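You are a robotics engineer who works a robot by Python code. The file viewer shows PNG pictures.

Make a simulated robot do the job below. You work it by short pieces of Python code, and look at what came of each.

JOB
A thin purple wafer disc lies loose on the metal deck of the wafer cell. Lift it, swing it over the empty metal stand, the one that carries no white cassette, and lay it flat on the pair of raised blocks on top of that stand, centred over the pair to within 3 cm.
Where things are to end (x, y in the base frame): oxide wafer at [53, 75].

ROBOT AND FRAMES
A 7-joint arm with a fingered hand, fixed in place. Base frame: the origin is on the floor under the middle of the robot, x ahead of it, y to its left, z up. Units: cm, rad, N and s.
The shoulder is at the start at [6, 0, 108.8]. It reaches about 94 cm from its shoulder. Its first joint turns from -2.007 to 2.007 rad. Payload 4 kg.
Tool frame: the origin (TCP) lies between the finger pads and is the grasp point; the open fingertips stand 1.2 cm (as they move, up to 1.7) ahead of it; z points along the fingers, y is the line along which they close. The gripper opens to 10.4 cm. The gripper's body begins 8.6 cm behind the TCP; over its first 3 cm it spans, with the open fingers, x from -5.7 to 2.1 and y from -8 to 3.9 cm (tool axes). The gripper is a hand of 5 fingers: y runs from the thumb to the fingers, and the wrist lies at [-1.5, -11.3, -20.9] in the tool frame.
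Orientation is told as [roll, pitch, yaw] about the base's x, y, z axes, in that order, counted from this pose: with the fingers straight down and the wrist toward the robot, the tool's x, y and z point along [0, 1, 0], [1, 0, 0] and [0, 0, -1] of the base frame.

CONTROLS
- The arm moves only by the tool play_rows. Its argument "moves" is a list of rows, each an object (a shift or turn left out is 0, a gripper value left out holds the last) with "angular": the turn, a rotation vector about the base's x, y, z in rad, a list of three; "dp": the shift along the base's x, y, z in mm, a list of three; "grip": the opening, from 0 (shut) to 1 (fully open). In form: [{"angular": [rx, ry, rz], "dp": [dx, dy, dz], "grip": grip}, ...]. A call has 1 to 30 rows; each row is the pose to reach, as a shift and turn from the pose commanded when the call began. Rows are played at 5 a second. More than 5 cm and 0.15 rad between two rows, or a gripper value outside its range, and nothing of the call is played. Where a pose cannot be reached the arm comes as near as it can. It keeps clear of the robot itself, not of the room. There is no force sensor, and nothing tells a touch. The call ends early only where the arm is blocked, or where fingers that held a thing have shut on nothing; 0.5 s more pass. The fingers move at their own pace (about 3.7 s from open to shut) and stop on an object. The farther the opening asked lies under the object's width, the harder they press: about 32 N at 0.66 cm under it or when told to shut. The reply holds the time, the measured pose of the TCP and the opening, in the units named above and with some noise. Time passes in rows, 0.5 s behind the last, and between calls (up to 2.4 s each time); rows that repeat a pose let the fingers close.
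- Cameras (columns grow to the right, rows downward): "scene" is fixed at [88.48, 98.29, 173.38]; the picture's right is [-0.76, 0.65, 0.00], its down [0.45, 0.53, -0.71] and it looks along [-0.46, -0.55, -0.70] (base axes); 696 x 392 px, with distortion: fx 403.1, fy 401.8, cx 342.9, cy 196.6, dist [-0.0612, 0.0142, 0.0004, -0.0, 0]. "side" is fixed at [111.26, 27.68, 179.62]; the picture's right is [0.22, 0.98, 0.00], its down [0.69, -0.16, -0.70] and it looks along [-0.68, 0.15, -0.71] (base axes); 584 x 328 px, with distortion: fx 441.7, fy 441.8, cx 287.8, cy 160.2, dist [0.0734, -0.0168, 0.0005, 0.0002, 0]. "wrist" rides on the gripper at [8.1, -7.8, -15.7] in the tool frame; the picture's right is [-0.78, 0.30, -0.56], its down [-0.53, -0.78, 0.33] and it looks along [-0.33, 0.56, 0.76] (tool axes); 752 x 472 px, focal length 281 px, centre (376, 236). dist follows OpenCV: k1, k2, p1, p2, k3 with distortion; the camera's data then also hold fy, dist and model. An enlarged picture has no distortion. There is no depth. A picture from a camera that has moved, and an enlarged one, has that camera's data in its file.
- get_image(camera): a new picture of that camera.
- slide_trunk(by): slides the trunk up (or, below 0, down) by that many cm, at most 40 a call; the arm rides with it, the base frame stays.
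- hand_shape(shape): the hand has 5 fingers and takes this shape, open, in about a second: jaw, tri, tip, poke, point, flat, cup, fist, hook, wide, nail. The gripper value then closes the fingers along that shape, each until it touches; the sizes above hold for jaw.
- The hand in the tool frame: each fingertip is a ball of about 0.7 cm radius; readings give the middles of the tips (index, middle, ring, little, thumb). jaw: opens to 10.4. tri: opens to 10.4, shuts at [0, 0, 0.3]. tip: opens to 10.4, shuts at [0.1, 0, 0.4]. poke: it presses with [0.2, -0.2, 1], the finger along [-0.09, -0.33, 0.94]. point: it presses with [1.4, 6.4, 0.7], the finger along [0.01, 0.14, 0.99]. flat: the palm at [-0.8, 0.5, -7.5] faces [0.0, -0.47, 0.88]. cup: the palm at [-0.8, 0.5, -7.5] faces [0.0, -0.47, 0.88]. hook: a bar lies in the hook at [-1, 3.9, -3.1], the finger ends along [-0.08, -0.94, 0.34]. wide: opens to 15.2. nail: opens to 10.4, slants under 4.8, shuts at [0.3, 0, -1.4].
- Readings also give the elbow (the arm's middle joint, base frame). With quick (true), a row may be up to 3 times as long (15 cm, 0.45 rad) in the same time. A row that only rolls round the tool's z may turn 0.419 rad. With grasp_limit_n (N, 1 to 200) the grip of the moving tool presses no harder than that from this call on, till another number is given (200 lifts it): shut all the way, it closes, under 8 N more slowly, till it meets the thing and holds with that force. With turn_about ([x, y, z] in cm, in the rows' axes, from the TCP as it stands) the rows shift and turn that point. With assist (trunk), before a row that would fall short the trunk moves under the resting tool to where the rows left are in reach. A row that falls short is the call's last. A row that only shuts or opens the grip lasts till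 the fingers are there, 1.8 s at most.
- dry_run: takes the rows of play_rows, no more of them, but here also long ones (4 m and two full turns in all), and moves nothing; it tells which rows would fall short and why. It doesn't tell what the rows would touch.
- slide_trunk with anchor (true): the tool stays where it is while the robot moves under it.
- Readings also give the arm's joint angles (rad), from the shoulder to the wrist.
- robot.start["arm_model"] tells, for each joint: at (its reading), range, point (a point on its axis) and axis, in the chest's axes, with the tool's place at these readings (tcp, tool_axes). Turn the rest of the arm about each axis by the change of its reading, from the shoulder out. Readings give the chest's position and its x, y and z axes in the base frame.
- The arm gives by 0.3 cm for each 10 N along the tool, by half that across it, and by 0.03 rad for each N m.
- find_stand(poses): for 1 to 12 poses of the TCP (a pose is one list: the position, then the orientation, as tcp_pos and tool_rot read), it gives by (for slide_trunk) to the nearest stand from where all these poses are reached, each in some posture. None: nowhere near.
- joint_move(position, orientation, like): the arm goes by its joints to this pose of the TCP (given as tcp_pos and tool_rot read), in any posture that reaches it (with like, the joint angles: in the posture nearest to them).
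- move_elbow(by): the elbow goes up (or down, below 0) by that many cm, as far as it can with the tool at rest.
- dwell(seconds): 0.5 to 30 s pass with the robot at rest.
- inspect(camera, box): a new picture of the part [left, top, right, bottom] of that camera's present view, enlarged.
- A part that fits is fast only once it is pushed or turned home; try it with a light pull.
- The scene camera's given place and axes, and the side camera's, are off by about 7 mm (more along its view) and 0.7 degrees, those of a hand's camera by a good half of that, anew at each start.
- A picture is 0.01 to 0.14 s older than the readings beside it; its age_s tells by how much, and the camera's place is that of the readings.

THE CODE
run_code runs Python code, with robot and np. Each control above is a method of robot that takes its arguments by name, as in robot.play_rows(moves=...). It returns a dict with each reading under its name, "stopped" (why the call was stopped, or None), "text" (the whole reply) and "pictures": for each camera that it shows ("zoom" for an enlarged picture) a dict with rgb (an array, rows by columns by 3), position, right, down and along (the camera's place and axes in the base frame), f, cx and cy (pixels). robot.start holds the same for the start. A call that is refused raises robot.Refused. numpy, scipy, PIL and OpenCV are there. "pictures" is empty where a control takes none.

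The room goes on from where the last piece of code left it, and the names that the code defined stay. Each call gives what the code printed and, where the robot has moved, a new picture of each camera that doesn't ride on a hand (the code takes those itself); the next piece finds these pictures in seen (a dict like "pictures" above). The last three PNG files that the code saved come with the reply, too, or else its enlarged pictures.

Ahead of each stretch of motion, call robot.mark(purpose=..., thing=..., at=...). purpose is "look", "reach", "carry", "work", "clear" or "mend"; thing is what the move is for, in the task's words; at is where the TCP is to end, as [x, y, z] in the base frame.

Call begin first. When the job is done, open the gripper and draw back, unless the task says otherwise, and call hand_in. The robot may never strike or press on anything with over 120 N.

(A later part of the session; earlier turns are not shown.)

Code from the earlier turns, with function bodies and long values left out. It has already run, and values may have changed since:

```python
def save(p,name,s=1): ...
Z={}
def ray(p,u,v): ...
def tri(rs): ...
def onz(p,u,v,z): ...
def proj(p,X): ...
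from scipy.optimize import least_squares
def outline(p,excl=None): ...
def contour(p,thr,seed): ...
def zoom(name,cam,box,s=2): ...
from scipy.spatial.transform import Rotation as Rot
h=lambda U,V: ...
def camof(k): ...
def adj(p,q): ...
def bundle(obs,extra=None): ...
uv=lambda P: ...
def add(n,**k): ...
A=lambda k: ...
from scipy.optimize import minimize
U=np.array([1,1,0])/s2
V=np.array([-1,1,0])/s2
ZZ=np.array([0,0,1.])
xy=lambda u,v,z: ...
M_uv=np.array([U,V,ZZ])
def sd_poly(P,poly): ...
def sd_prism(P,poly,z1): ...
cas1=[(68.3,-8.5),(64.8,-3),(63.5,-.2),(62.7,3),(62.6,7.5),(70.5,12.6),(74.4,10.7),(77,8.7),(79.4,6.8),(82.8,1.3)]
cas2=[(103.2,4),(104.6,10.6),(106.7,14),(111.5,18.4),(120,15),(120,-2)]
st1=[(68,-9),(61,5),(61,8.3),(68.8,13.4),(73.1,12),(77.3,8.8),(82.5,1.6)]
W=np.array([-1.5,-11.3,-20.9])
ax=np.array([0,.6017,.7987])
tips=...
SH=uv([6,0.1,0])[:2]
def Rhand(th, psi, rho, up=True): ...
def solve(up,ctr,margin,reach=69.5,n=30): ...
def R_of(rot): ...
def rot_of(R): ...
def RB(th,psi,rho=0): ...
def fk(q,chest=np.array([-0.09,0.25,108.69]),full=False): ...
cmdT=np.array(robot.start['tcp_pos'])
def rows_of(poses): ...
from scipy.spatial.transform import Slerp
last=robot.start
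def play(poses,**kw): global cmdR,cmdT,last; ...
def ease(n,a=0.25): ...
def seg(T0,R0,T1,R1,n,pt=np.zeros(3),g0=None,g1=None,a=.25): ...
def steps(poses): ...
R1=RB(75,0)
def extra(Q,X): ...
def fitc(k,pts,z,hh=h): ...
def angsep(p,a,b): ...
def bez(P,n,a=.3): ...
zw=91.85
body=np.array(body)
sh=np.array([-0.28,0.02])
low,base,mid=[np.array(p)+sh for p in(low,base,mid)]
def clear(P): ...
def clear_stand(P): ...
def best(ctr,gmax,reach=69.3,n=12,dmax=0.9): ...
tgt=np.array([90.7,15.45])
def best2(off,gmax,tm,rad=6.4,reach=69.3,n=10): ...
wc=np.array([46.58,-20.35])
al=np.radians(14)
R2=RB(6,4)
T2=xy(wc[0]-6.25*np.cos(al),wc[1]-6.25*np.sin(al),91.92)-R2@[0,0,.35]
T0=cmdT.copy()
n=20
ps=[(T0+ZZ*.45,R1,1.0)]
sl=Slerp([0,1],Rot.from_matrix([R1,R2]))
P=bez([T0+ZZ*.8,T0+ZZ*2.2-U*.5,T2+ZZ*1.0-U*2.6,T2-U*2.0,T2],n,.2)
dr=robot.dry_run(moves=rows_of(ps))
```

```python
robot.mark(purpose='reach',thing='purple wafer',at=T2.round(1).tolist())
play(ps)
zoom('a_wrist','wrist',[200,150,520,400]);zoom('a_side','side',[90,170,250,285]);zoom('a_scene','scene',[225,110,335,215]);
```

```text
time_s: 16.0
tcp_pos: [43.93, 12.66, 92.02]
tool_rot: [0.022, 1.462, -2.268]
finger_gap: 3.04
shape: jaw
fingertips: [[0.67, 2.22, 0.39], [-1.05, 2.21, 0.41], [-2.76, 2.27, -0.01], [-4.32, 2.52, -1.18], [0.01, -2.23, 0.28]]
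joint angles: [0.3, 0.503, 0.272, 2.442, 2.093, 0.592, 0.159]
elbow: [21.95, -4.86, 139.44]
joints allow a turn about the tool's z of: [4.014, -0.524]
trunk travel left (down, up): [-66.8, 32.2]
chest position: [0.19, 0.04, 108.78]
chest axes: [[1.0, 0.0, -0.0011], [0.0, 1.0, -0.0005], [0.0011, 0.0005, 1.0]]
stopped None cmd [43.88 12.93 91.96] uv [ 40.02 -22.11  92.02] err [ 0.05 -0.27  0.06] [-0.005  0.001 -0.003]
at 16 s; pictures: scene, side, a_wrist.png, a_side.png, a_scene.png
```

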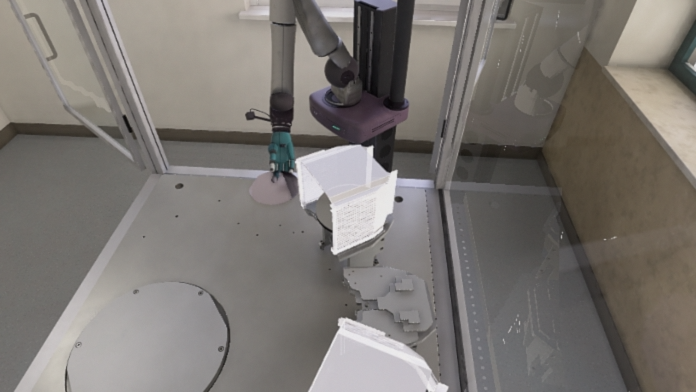

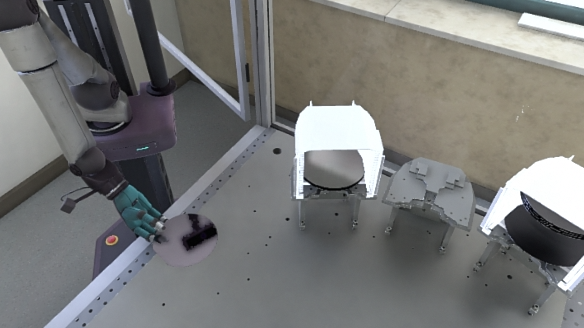

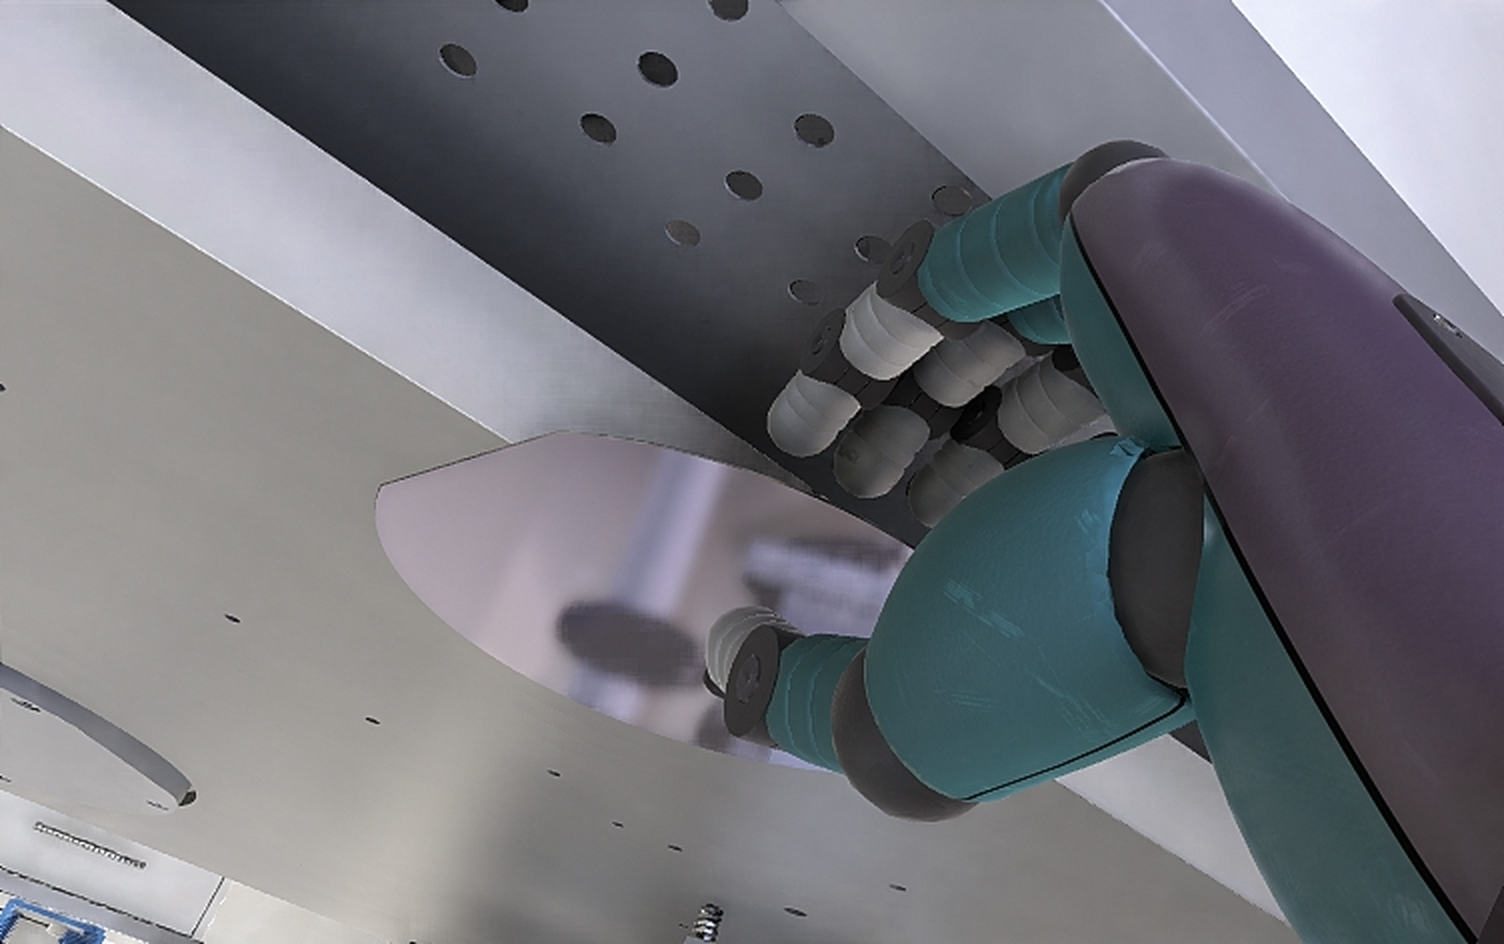

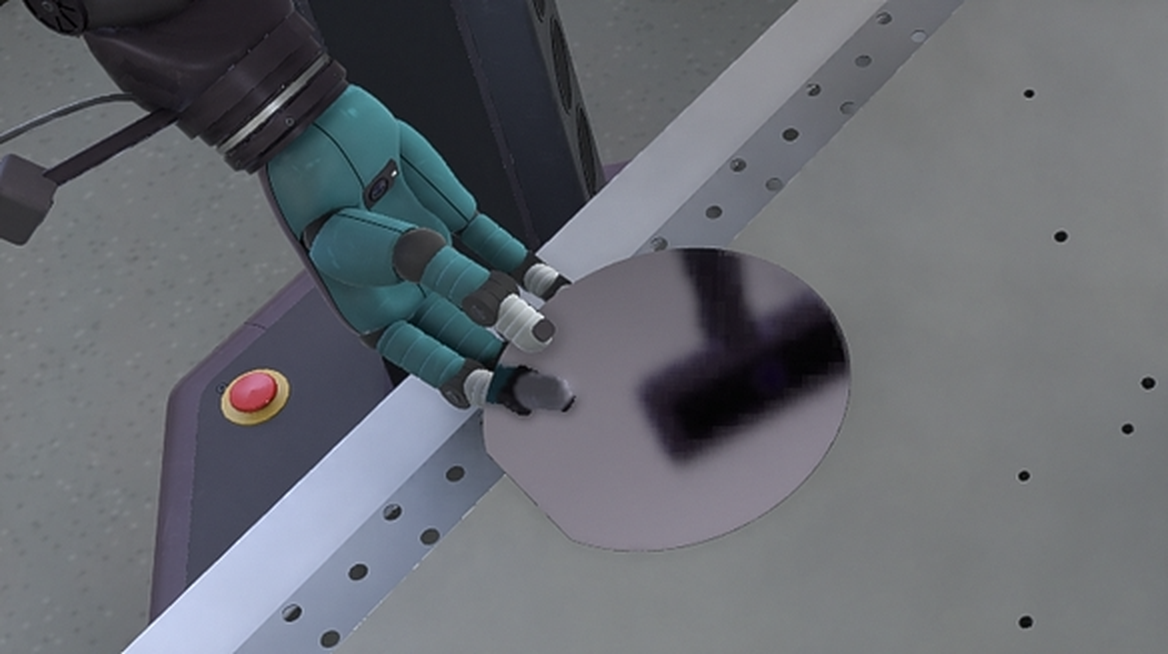

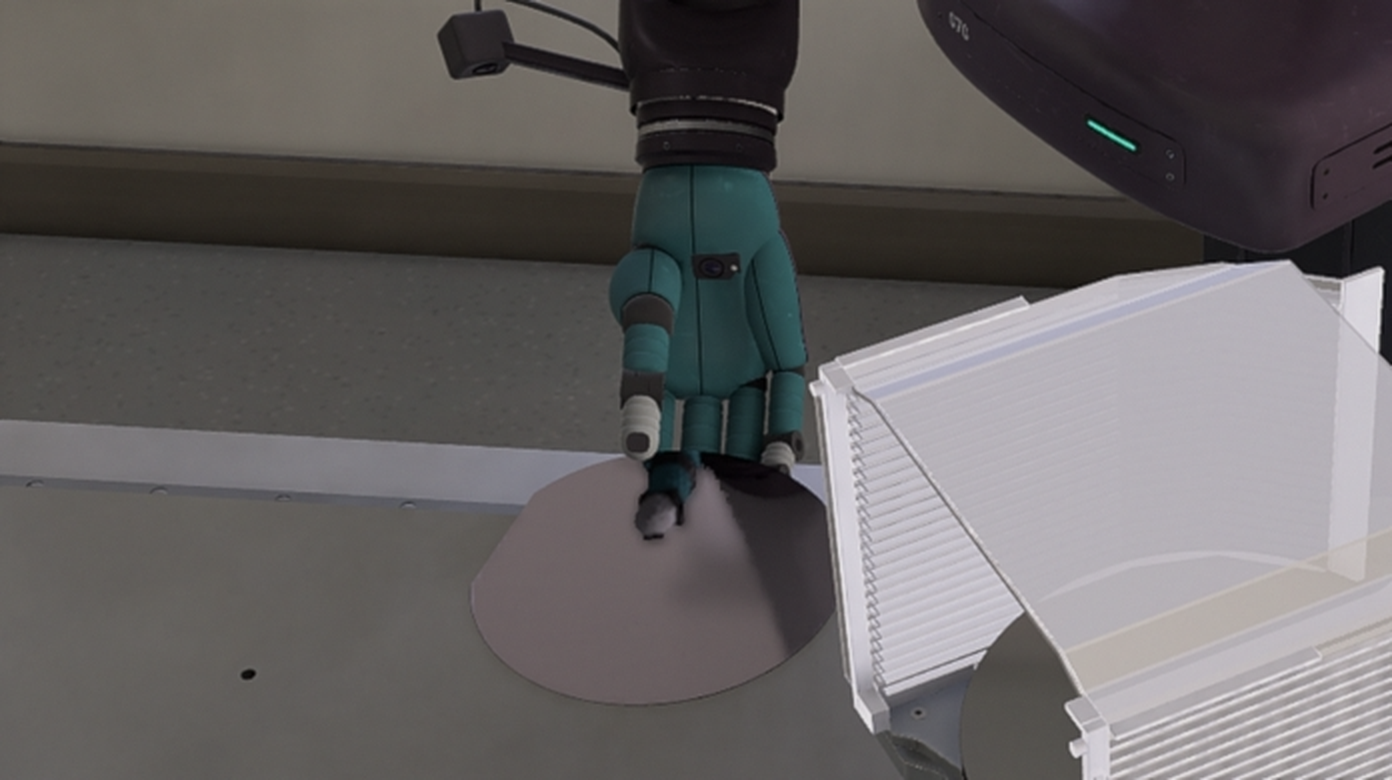

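```python
c1=fitc('a_side',[(700,247),(851,380),(640,551),(573,540),(487,450),(484,420),(800,276),(780,501)],zw)
c2=fitc('a_scene',[(470,598),(640,706),(530,497),(600,462),(790,657),(520,672),(800,482)],zw)
print(c1,c2)
wc=(c1[:2]+c2[:2])/2
Tn=np.array(last['tcp_pos']);Rn=R_of(last['tool_rot'])
dT=U*.22+V*.1-ZZ*.05
rad=[np.linalg.norm(uv(Tn+dT+Rn@q[:3])[:2]-wc) for q in tips[:5]];print(np.round(rad,2))
if 6.0<rad[4]<6.5:
    robot.mark(purpose='reach',thing='purple wafer',at=(cmdT+dT).round(1).tolist())
    T=cmdT+dT
    play([(T,R2,.24),(T,R2,0),(T,R2,0)],grasp_limit_n=7.5)
    zoom('a_wrist','wrist',[250,200,480,360]);zoom('a_side','side',[125,195,235,275]);
```

```text
[ 46.003 -20.31    7.495] [ 46.039 -20.346   7.476]
[5.88 5.57 6.13 7.75 5.65]
at 16 s; pictures: none, as the robot has not moved
```

```python
dT=-U*.4+V*.0-ZZ*.05
rad=[np.linalg.norm(uv(Tn+dT+Rn@q[:3])[:2]-wc) for q in tips[:5]];print(np.round(rad,2))
T=cmdT+dT
robot.mark(purpose='reach',thing='purple wafer',at=T.round(1).tolist())
play([(cmdT+dT*.5,R2,.24),(T,R2,.19),(T,R2,0),(T,R2,0)],grasp_limit_n=7.5)
zoom('a_wrist','wrist',[250,200,480,360]);zoom('a_side','side',[125,195,235,275]);
```

```text
[6.49 6.19 6.73 8.31 6.27]
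time_s: 18.3
tcp_pos: [43.67, 12.49, 91.94]
tool_rot: [0.044, 1.465, -2.247]
finger_gap: 0.02
shape: jaw
fingertips: [[0.65, 0.48, 0.33], [-1.06, 0.52, 0.28], [-2.85, 0.53, 0.08], [-4.31, 0.38, -1.24], [0.01, -0.71, 0.4]]
joint angles: [0.305, 0.501, 0.265, 2.45, 2.091, 0.6, 0.147]
elbow: [21.92, -5.03, 139.54]
joints allow a turn about the tool's z of: [3.84, -0.524]
trunk travel left (down, up): [-66.8, 32.2]
chest position: [0.18, 0.04, 108.78]
chest axes: [[1.0, 0.0, -0.001], [0.0, 1.0, -0.0006], [0.001, 0.0006, 1.0]]
stopped None cmd [43.6  12.64 91.91] uv [ 39.71 -22.05  91.94] err [ 0.07 -0.15  0.03] [-0.004 -0.003 -0.004]
at 18 s; pictures: scene, side, a_wrist.png, a_side.png
```

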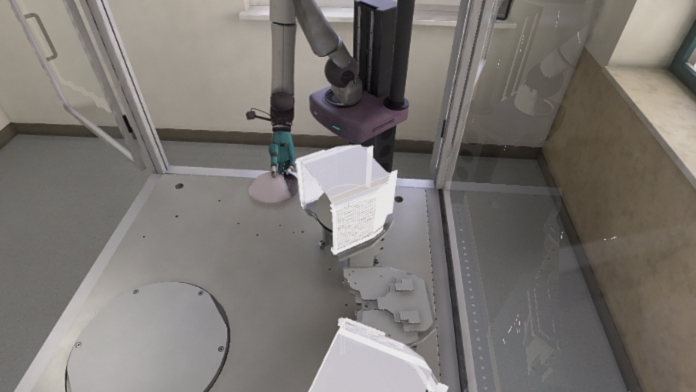

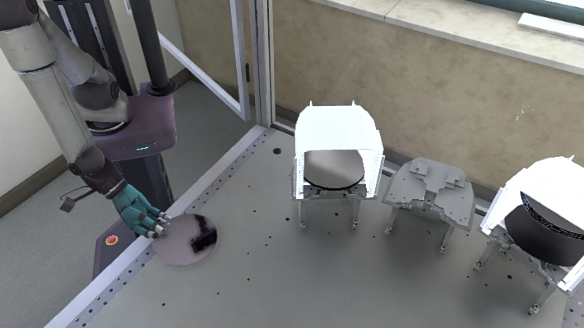

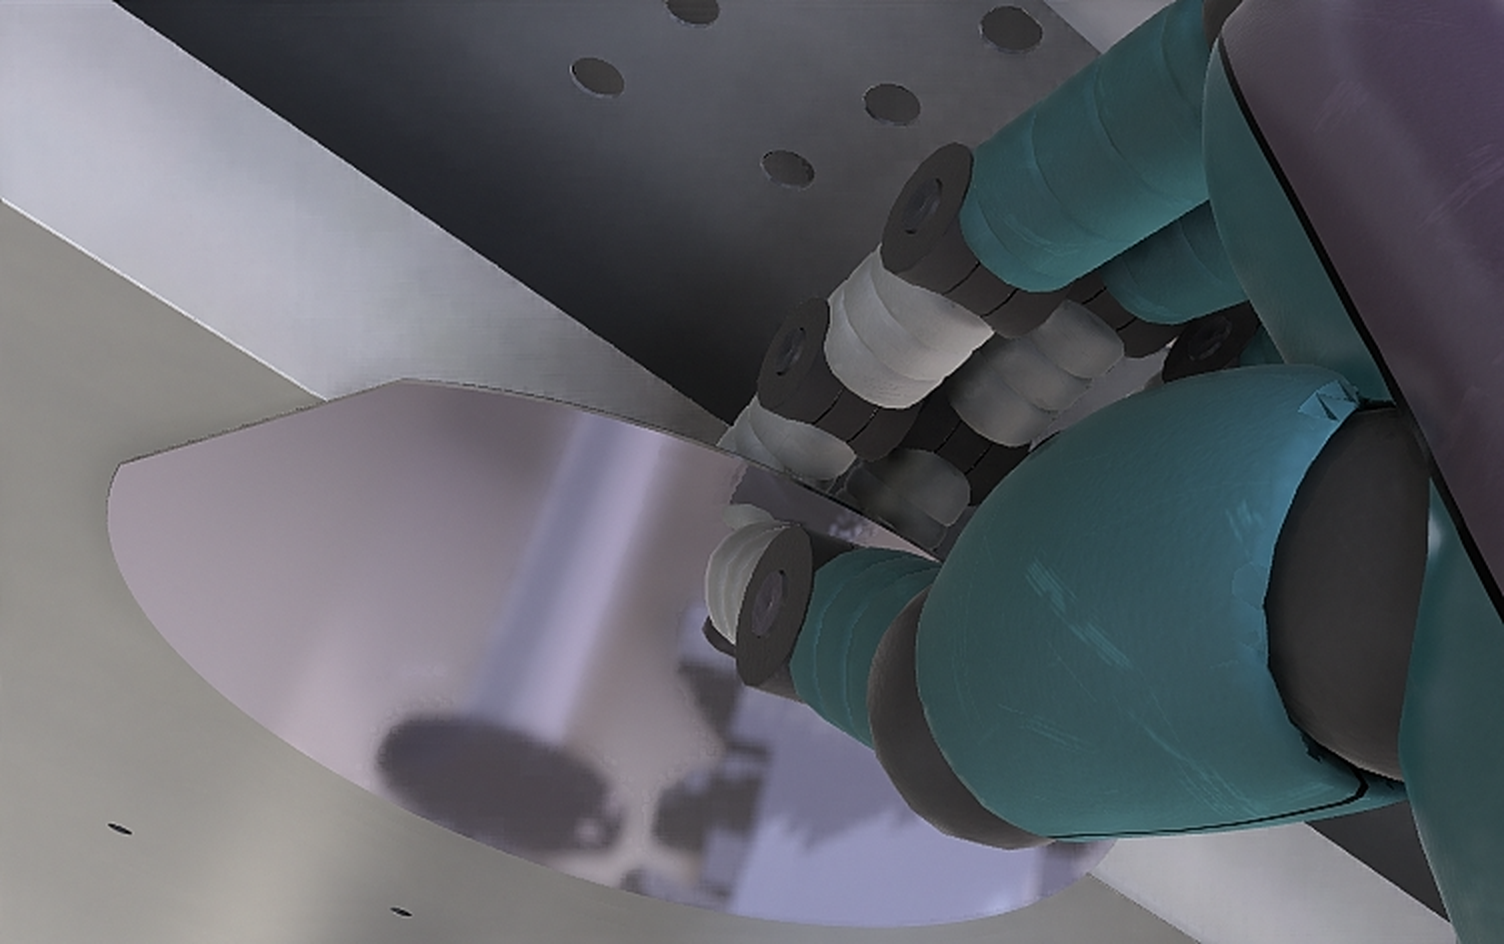

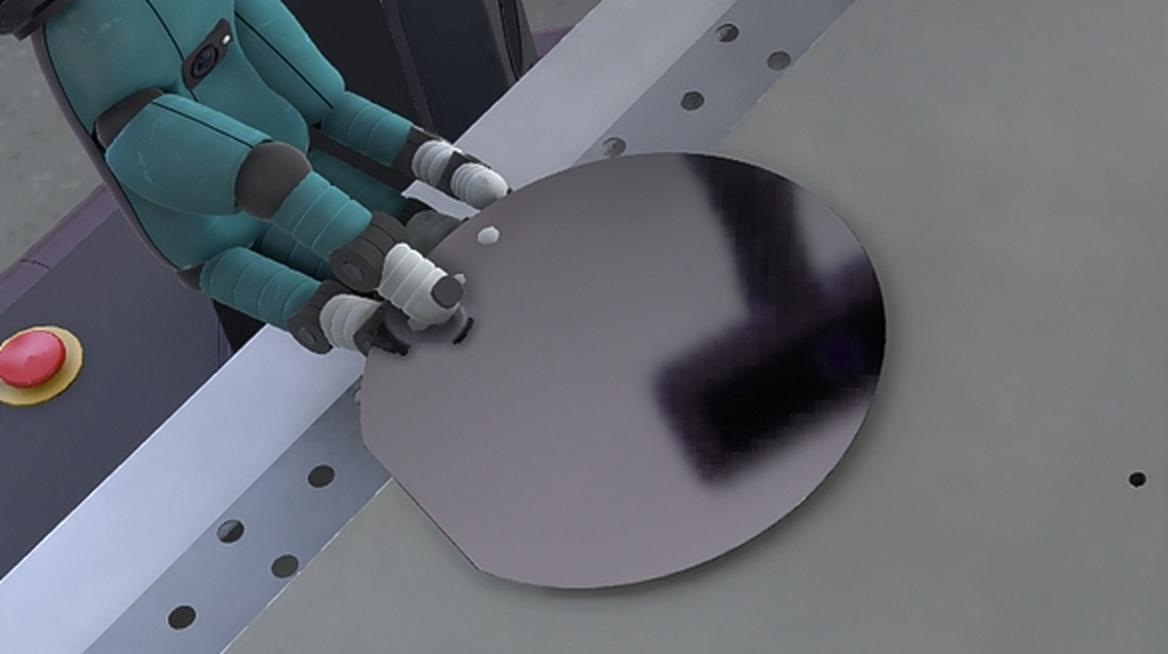

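```python
def fit3(sets,c0):
    rays=[ray(A(k),*h(*q)) for k,pts in sets.items() for q in pts]
    def f(x):
        n=M_uv.T@np.array([x[3],x[4],1.]);n/=np.linalg.norm(n);res=[]
        for o,d in rays:
            P=o+d*((x[:3]-o)@n)/(d@n);e=P-x[:3];rr=np.linalg.norm(e);e/=rr
            t=np.cross(n,e);m=np.cross(t,d);m/=np.linalg.norm(m)
            res.append((rr-7.48)*abs(m@e))
        return res
    r=least_squares(f,[*c0,0,0]);n=M_uv.T@np.array([r.x[3],r.x[4],1.]);n/=np.linalg.norm(n)
    Tn=np.array(last['tcp_pos']);Rn=R_of(last['tool_rot'])
    print('centre',r.x[:3].round(2),'uv',uv(r.x[:3]).round(2),'tilt deg (u,v)',np.degrees(r.x[3:]).round(1),'rms',np.std(r.fun).round(3),'tool c',(Rn.T@(r.x[:3]-Tn)).round(2),'n',(Rn.T@n).round(3))
    return Rn.T@(r.x[:3]-Tn),Rn.T@n
ct,nt=fit3({'a_wrist':[(120,465),(107,520),(200,675),(500,854),(880,927),(1090,873),(400,379),(600,412),(930,556)],'a_side':[(675,152),(886,330),(580,588),(480,571),(365,444),(361,400),(510,193),(800,183),(800,499)]},xy(*wc,92))
def ik(T,R,q0,chest,j3=None):
    def f(q):
        t,r=fk(q,chest);return np.r_[t-T,20*Rot.from_matrix(r@R.T).as_rotvec(),(q[2]-(0 if j3 is None else j3))*1]
    r=least_squares(f,q0);return r.x,r.cost
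Rf=RB(0,-17,3);Tf=xy(82.8,16.6,107.8)
for tr in(0,10,15):
    ch=np.array([0,.1,108.8+tr])
    for z in(107.8,128):
        q,c=ik(xy(82.8,16.6,z),Rf,[-1.2,1,0,.8,2.3,-.9,.9],ch);print(tr,z,q.round(2),round(c,3),uv(fk(q,ch,True)[2][3]).round(1))
```

```text
centre [47.09 18.14 92.08] uv [ 46.12 -20.47  92.08] tilt deg (u,v) [-1.5 -0.8] rms 0.027 tool c [-1.15 -0.83  6.45] n [ 0.017 -0.991 -0.132]
0 107.8 [-1.23  1.07 -0.    0.69  2.32 -0.78  1.19] 0.0 [ 32.    8.9 125.7]
0 128 [-1.22  1.14  0.    0.    2.58 -1.22  0.71] 0.833 [ 33.    9.2 123.6]
10 107.8 [-1.23  1.19 -0.    0.75  2.15 -0.66  1.41] 0.0 [ 33.6   9.6 131.9]
10 128 [-1.23  1.04 -0.    0.45  2.47 -0.98  0.95] 0.0 [ 31.5   8.7 136.5]
15 107.8 [-1.23  1.27 -0.    0.74  2.07 -0.63  1.51] 0.0 [ 34.4  10.  134.2]
15 128 [-1.23  1.04 -0.    0.59  2.4  -0.87  1.07] 0.0 [ 31.5   8.6 141.6]
at 18 s; pictures: none, as the robot has not moved
```

```python
T0=cmdT.copy()
ps=[(p,R2,0) for p in bez([T0,T0+ZZ*2,T0+ZZ*3.5+U*1.5],7)]
robot.mark(purpose='carry',thing='purple wafer',at=ps[-1][0].round(1).tolist())
play(ps)
zoom('a_wrist','wrist',[250,200,480,360]);zoom('a_side','side',[125,190,235,270]);zoom('a_scene','scene',[225,145,315,210]);
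```

```text
time_s: 20.1
tcp_pos: [44.72, 13.7, 95.44]
tool_rot: [0.031, 1.462, -2.261]
finger_gap: 0.02
shape: jaw
fingertips: [[0.49, 0.57, 0.4], [-1.06, 0.52, 0.28], [-2.86, 0.32, -0.01], [-4.26, 0.27, -1.22], [-0.04, -0.61, 0.25]]
joint angles: [0.321, 0.372, 0.335, 2.426, 1.944, 0.524, 0.396]
elbow: [18.32, -4.09, 141.66]
joints allow a turn about the tool's z of: [4.538, -0.524]
trunk travel left (down, up): [-66.8, 32.2]
chest position: [0.18, 0.05, 108.78]
chest axes: [[1.0, 0.0, -0.001], [0.0, 1.0, -0.0006], [0.001, 0.0006, 1.0]]
stopped None cmd [44.66 13.71 95.41] uv [ 41.31 -21.93  95.44] err [ 0.06 -0.01  0.03] [-0.005  0.    -0.005]
at 20 s; pictures: scene, side, a_wrist.png, a_side.png, a_scene.png
```

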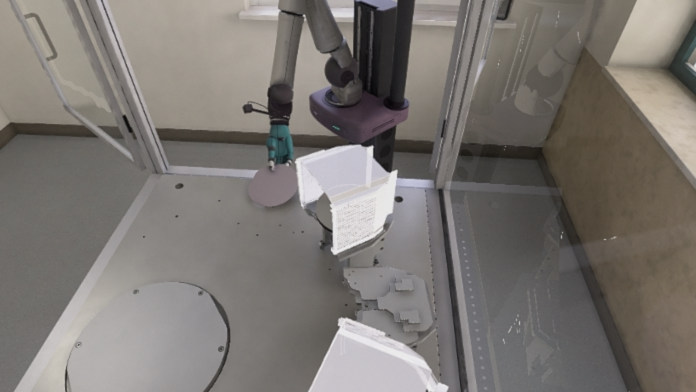

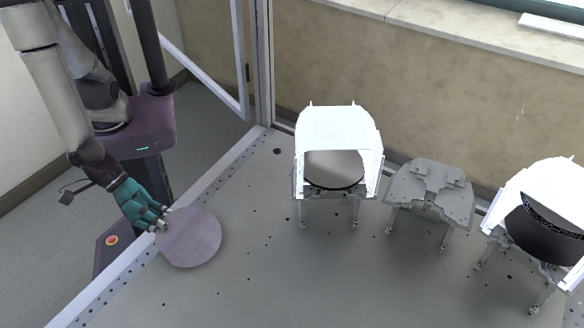

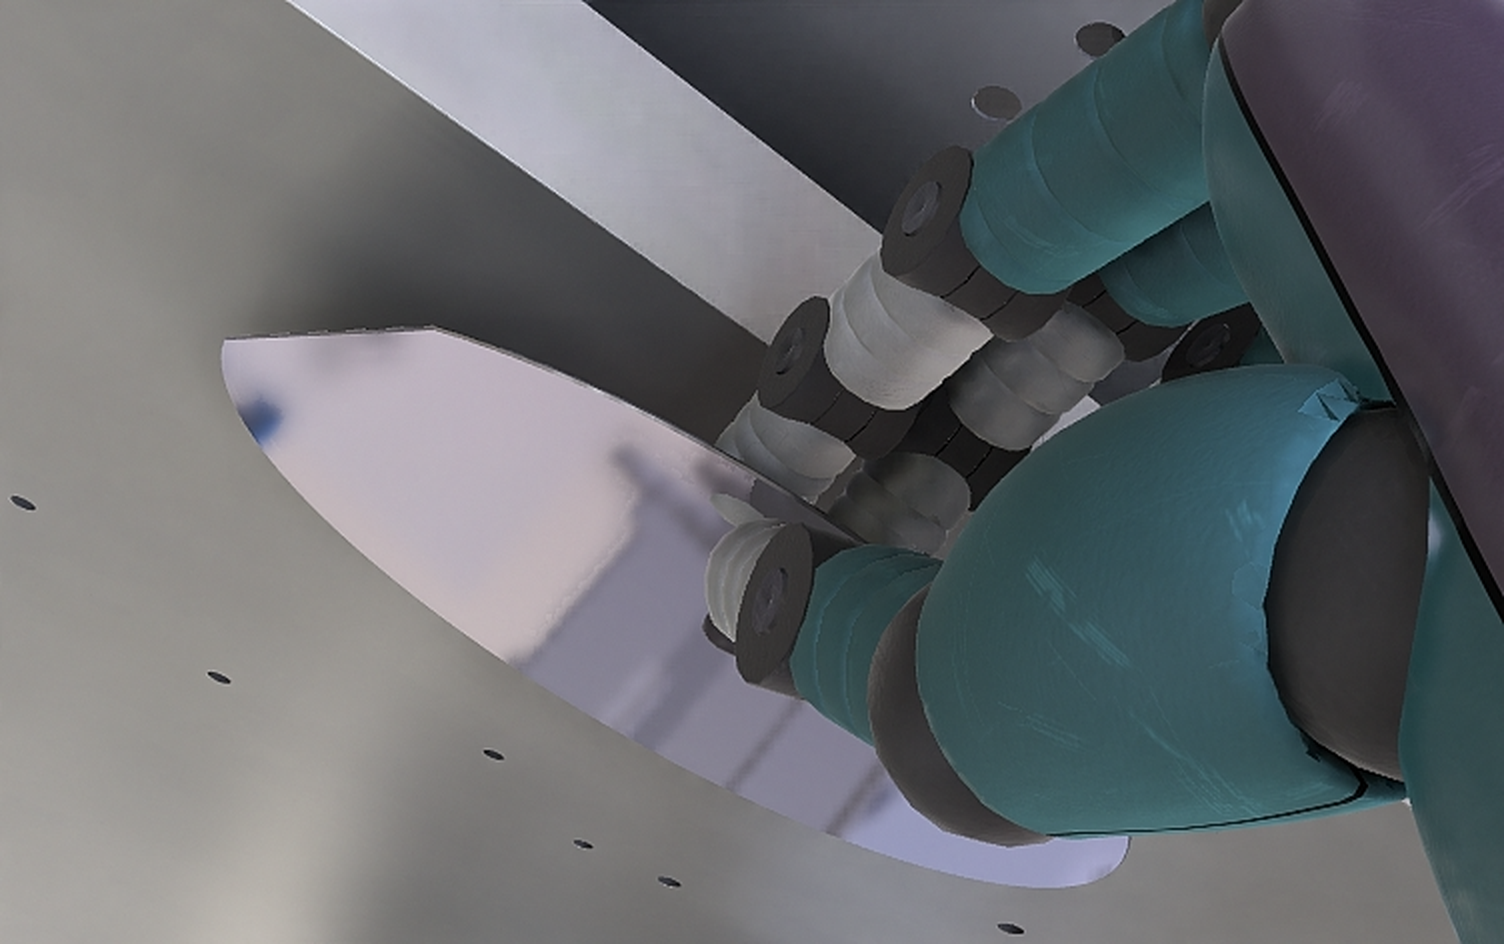

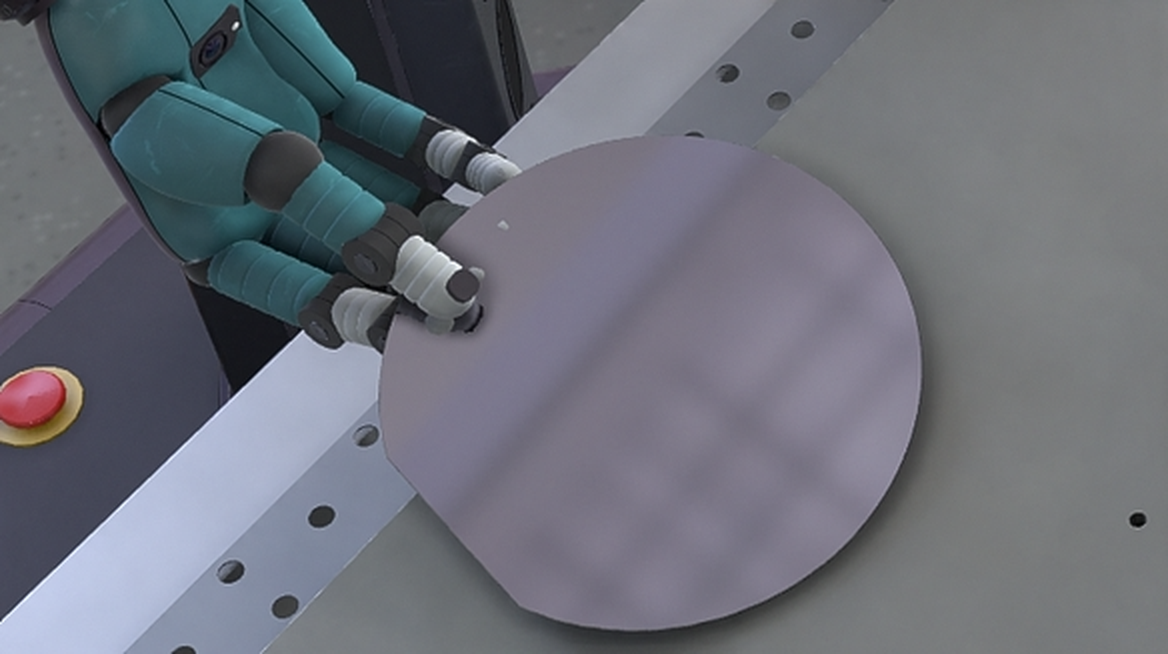

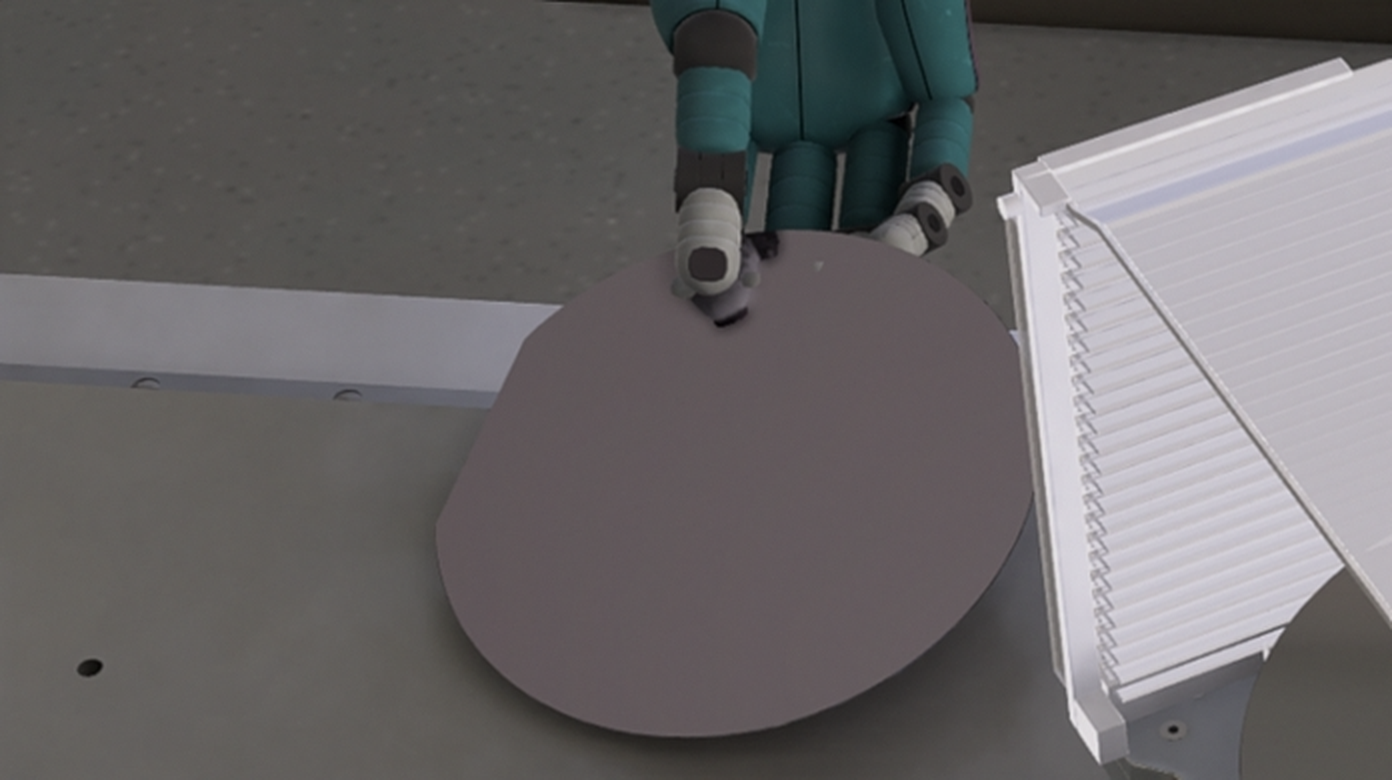

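```python
ct,nt=fit3({'a_wrist':[(225,340),(221,365),(270,460),(520,670),(830,834),(1050,888),(1129,842),(433,328),(620,402),(860,540)],'a_side':[(680,136),(921,380),(635,630),(520,605),(386,455),(379,390),(522,172),(850,207),(850,540)],'a_scene':[(436,535),(690,737),(1030,495),(810,230),(526,342),(900,670),(500,672),(980,293)]},xy(47.5,-20.4,94))
Tn=np.array(last['tcp_pos']);Rn=R_of(last['tool_rot'])
n=Rn@nt;c=Tn+Rn@ct;print('lowest rim z',c[2]-7.5*np.hypot(n[0],n[1]))
```

```text
centre [47.91 19.23 94.15] uv [ 47.48 -20.28  94.15] tilt deg (u,v) [13.1 -5.8] rms 0.05 tool c [-1.26  0.6   6.37] n [ 0.115 -0.987  0.109]
lowest rim z 92.33001567739103
at 20 s; pictures: none, as the robot has not moved
```

```python
robot.mark(purpose='carry',thing='purple wafer',at=(cmdT+ZZ*14).round(1).tolist())
last=robot.slide_trunk(by=14);print(last['text']);cmdT=cmdT+ZZ*14
p=robot.get_image(camera='wrist')['pictures']['wrist'];Z['wr2']=p;save(p,'wr2.png',2)
zoom('a_wrist','wrist',[250,200,480,360]);zoom('a_side','side',[110,140,230,240]);
```

```text
time_s: 22.5
tcp_pos: [44.75, 13.67, 109.36]
tool_rot: [0.03, 1.462, -2.263]
finger_gap: 0.02
shape: jaw
fingertips: [[0.49, 0.57, 0.4], [-1.06, 0.52, 0.28], [-2.65, 0.32, -0.02], [-4.26, 0.27, -1.22], [-0.04, -0.61, 0.25]]
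joint angles: [0.332, 0.375, 0.346, 2.424, 1.946, 0.52, 0.393]
elbow: [18.18, -4.22, 155.29]
trunk travel left (down, up): [-80.8, 18.2]
chest position: [0.16, 0.05, 122.83]
chest axes: [[1.0, 0.0, -0.0009], [0.0, 1.0, -0.0006], [0.0009, 0.0006, 1.0]]
at 23 s; pictures: scene, side, wr2.png, a_wrist.png, a_side.png
```

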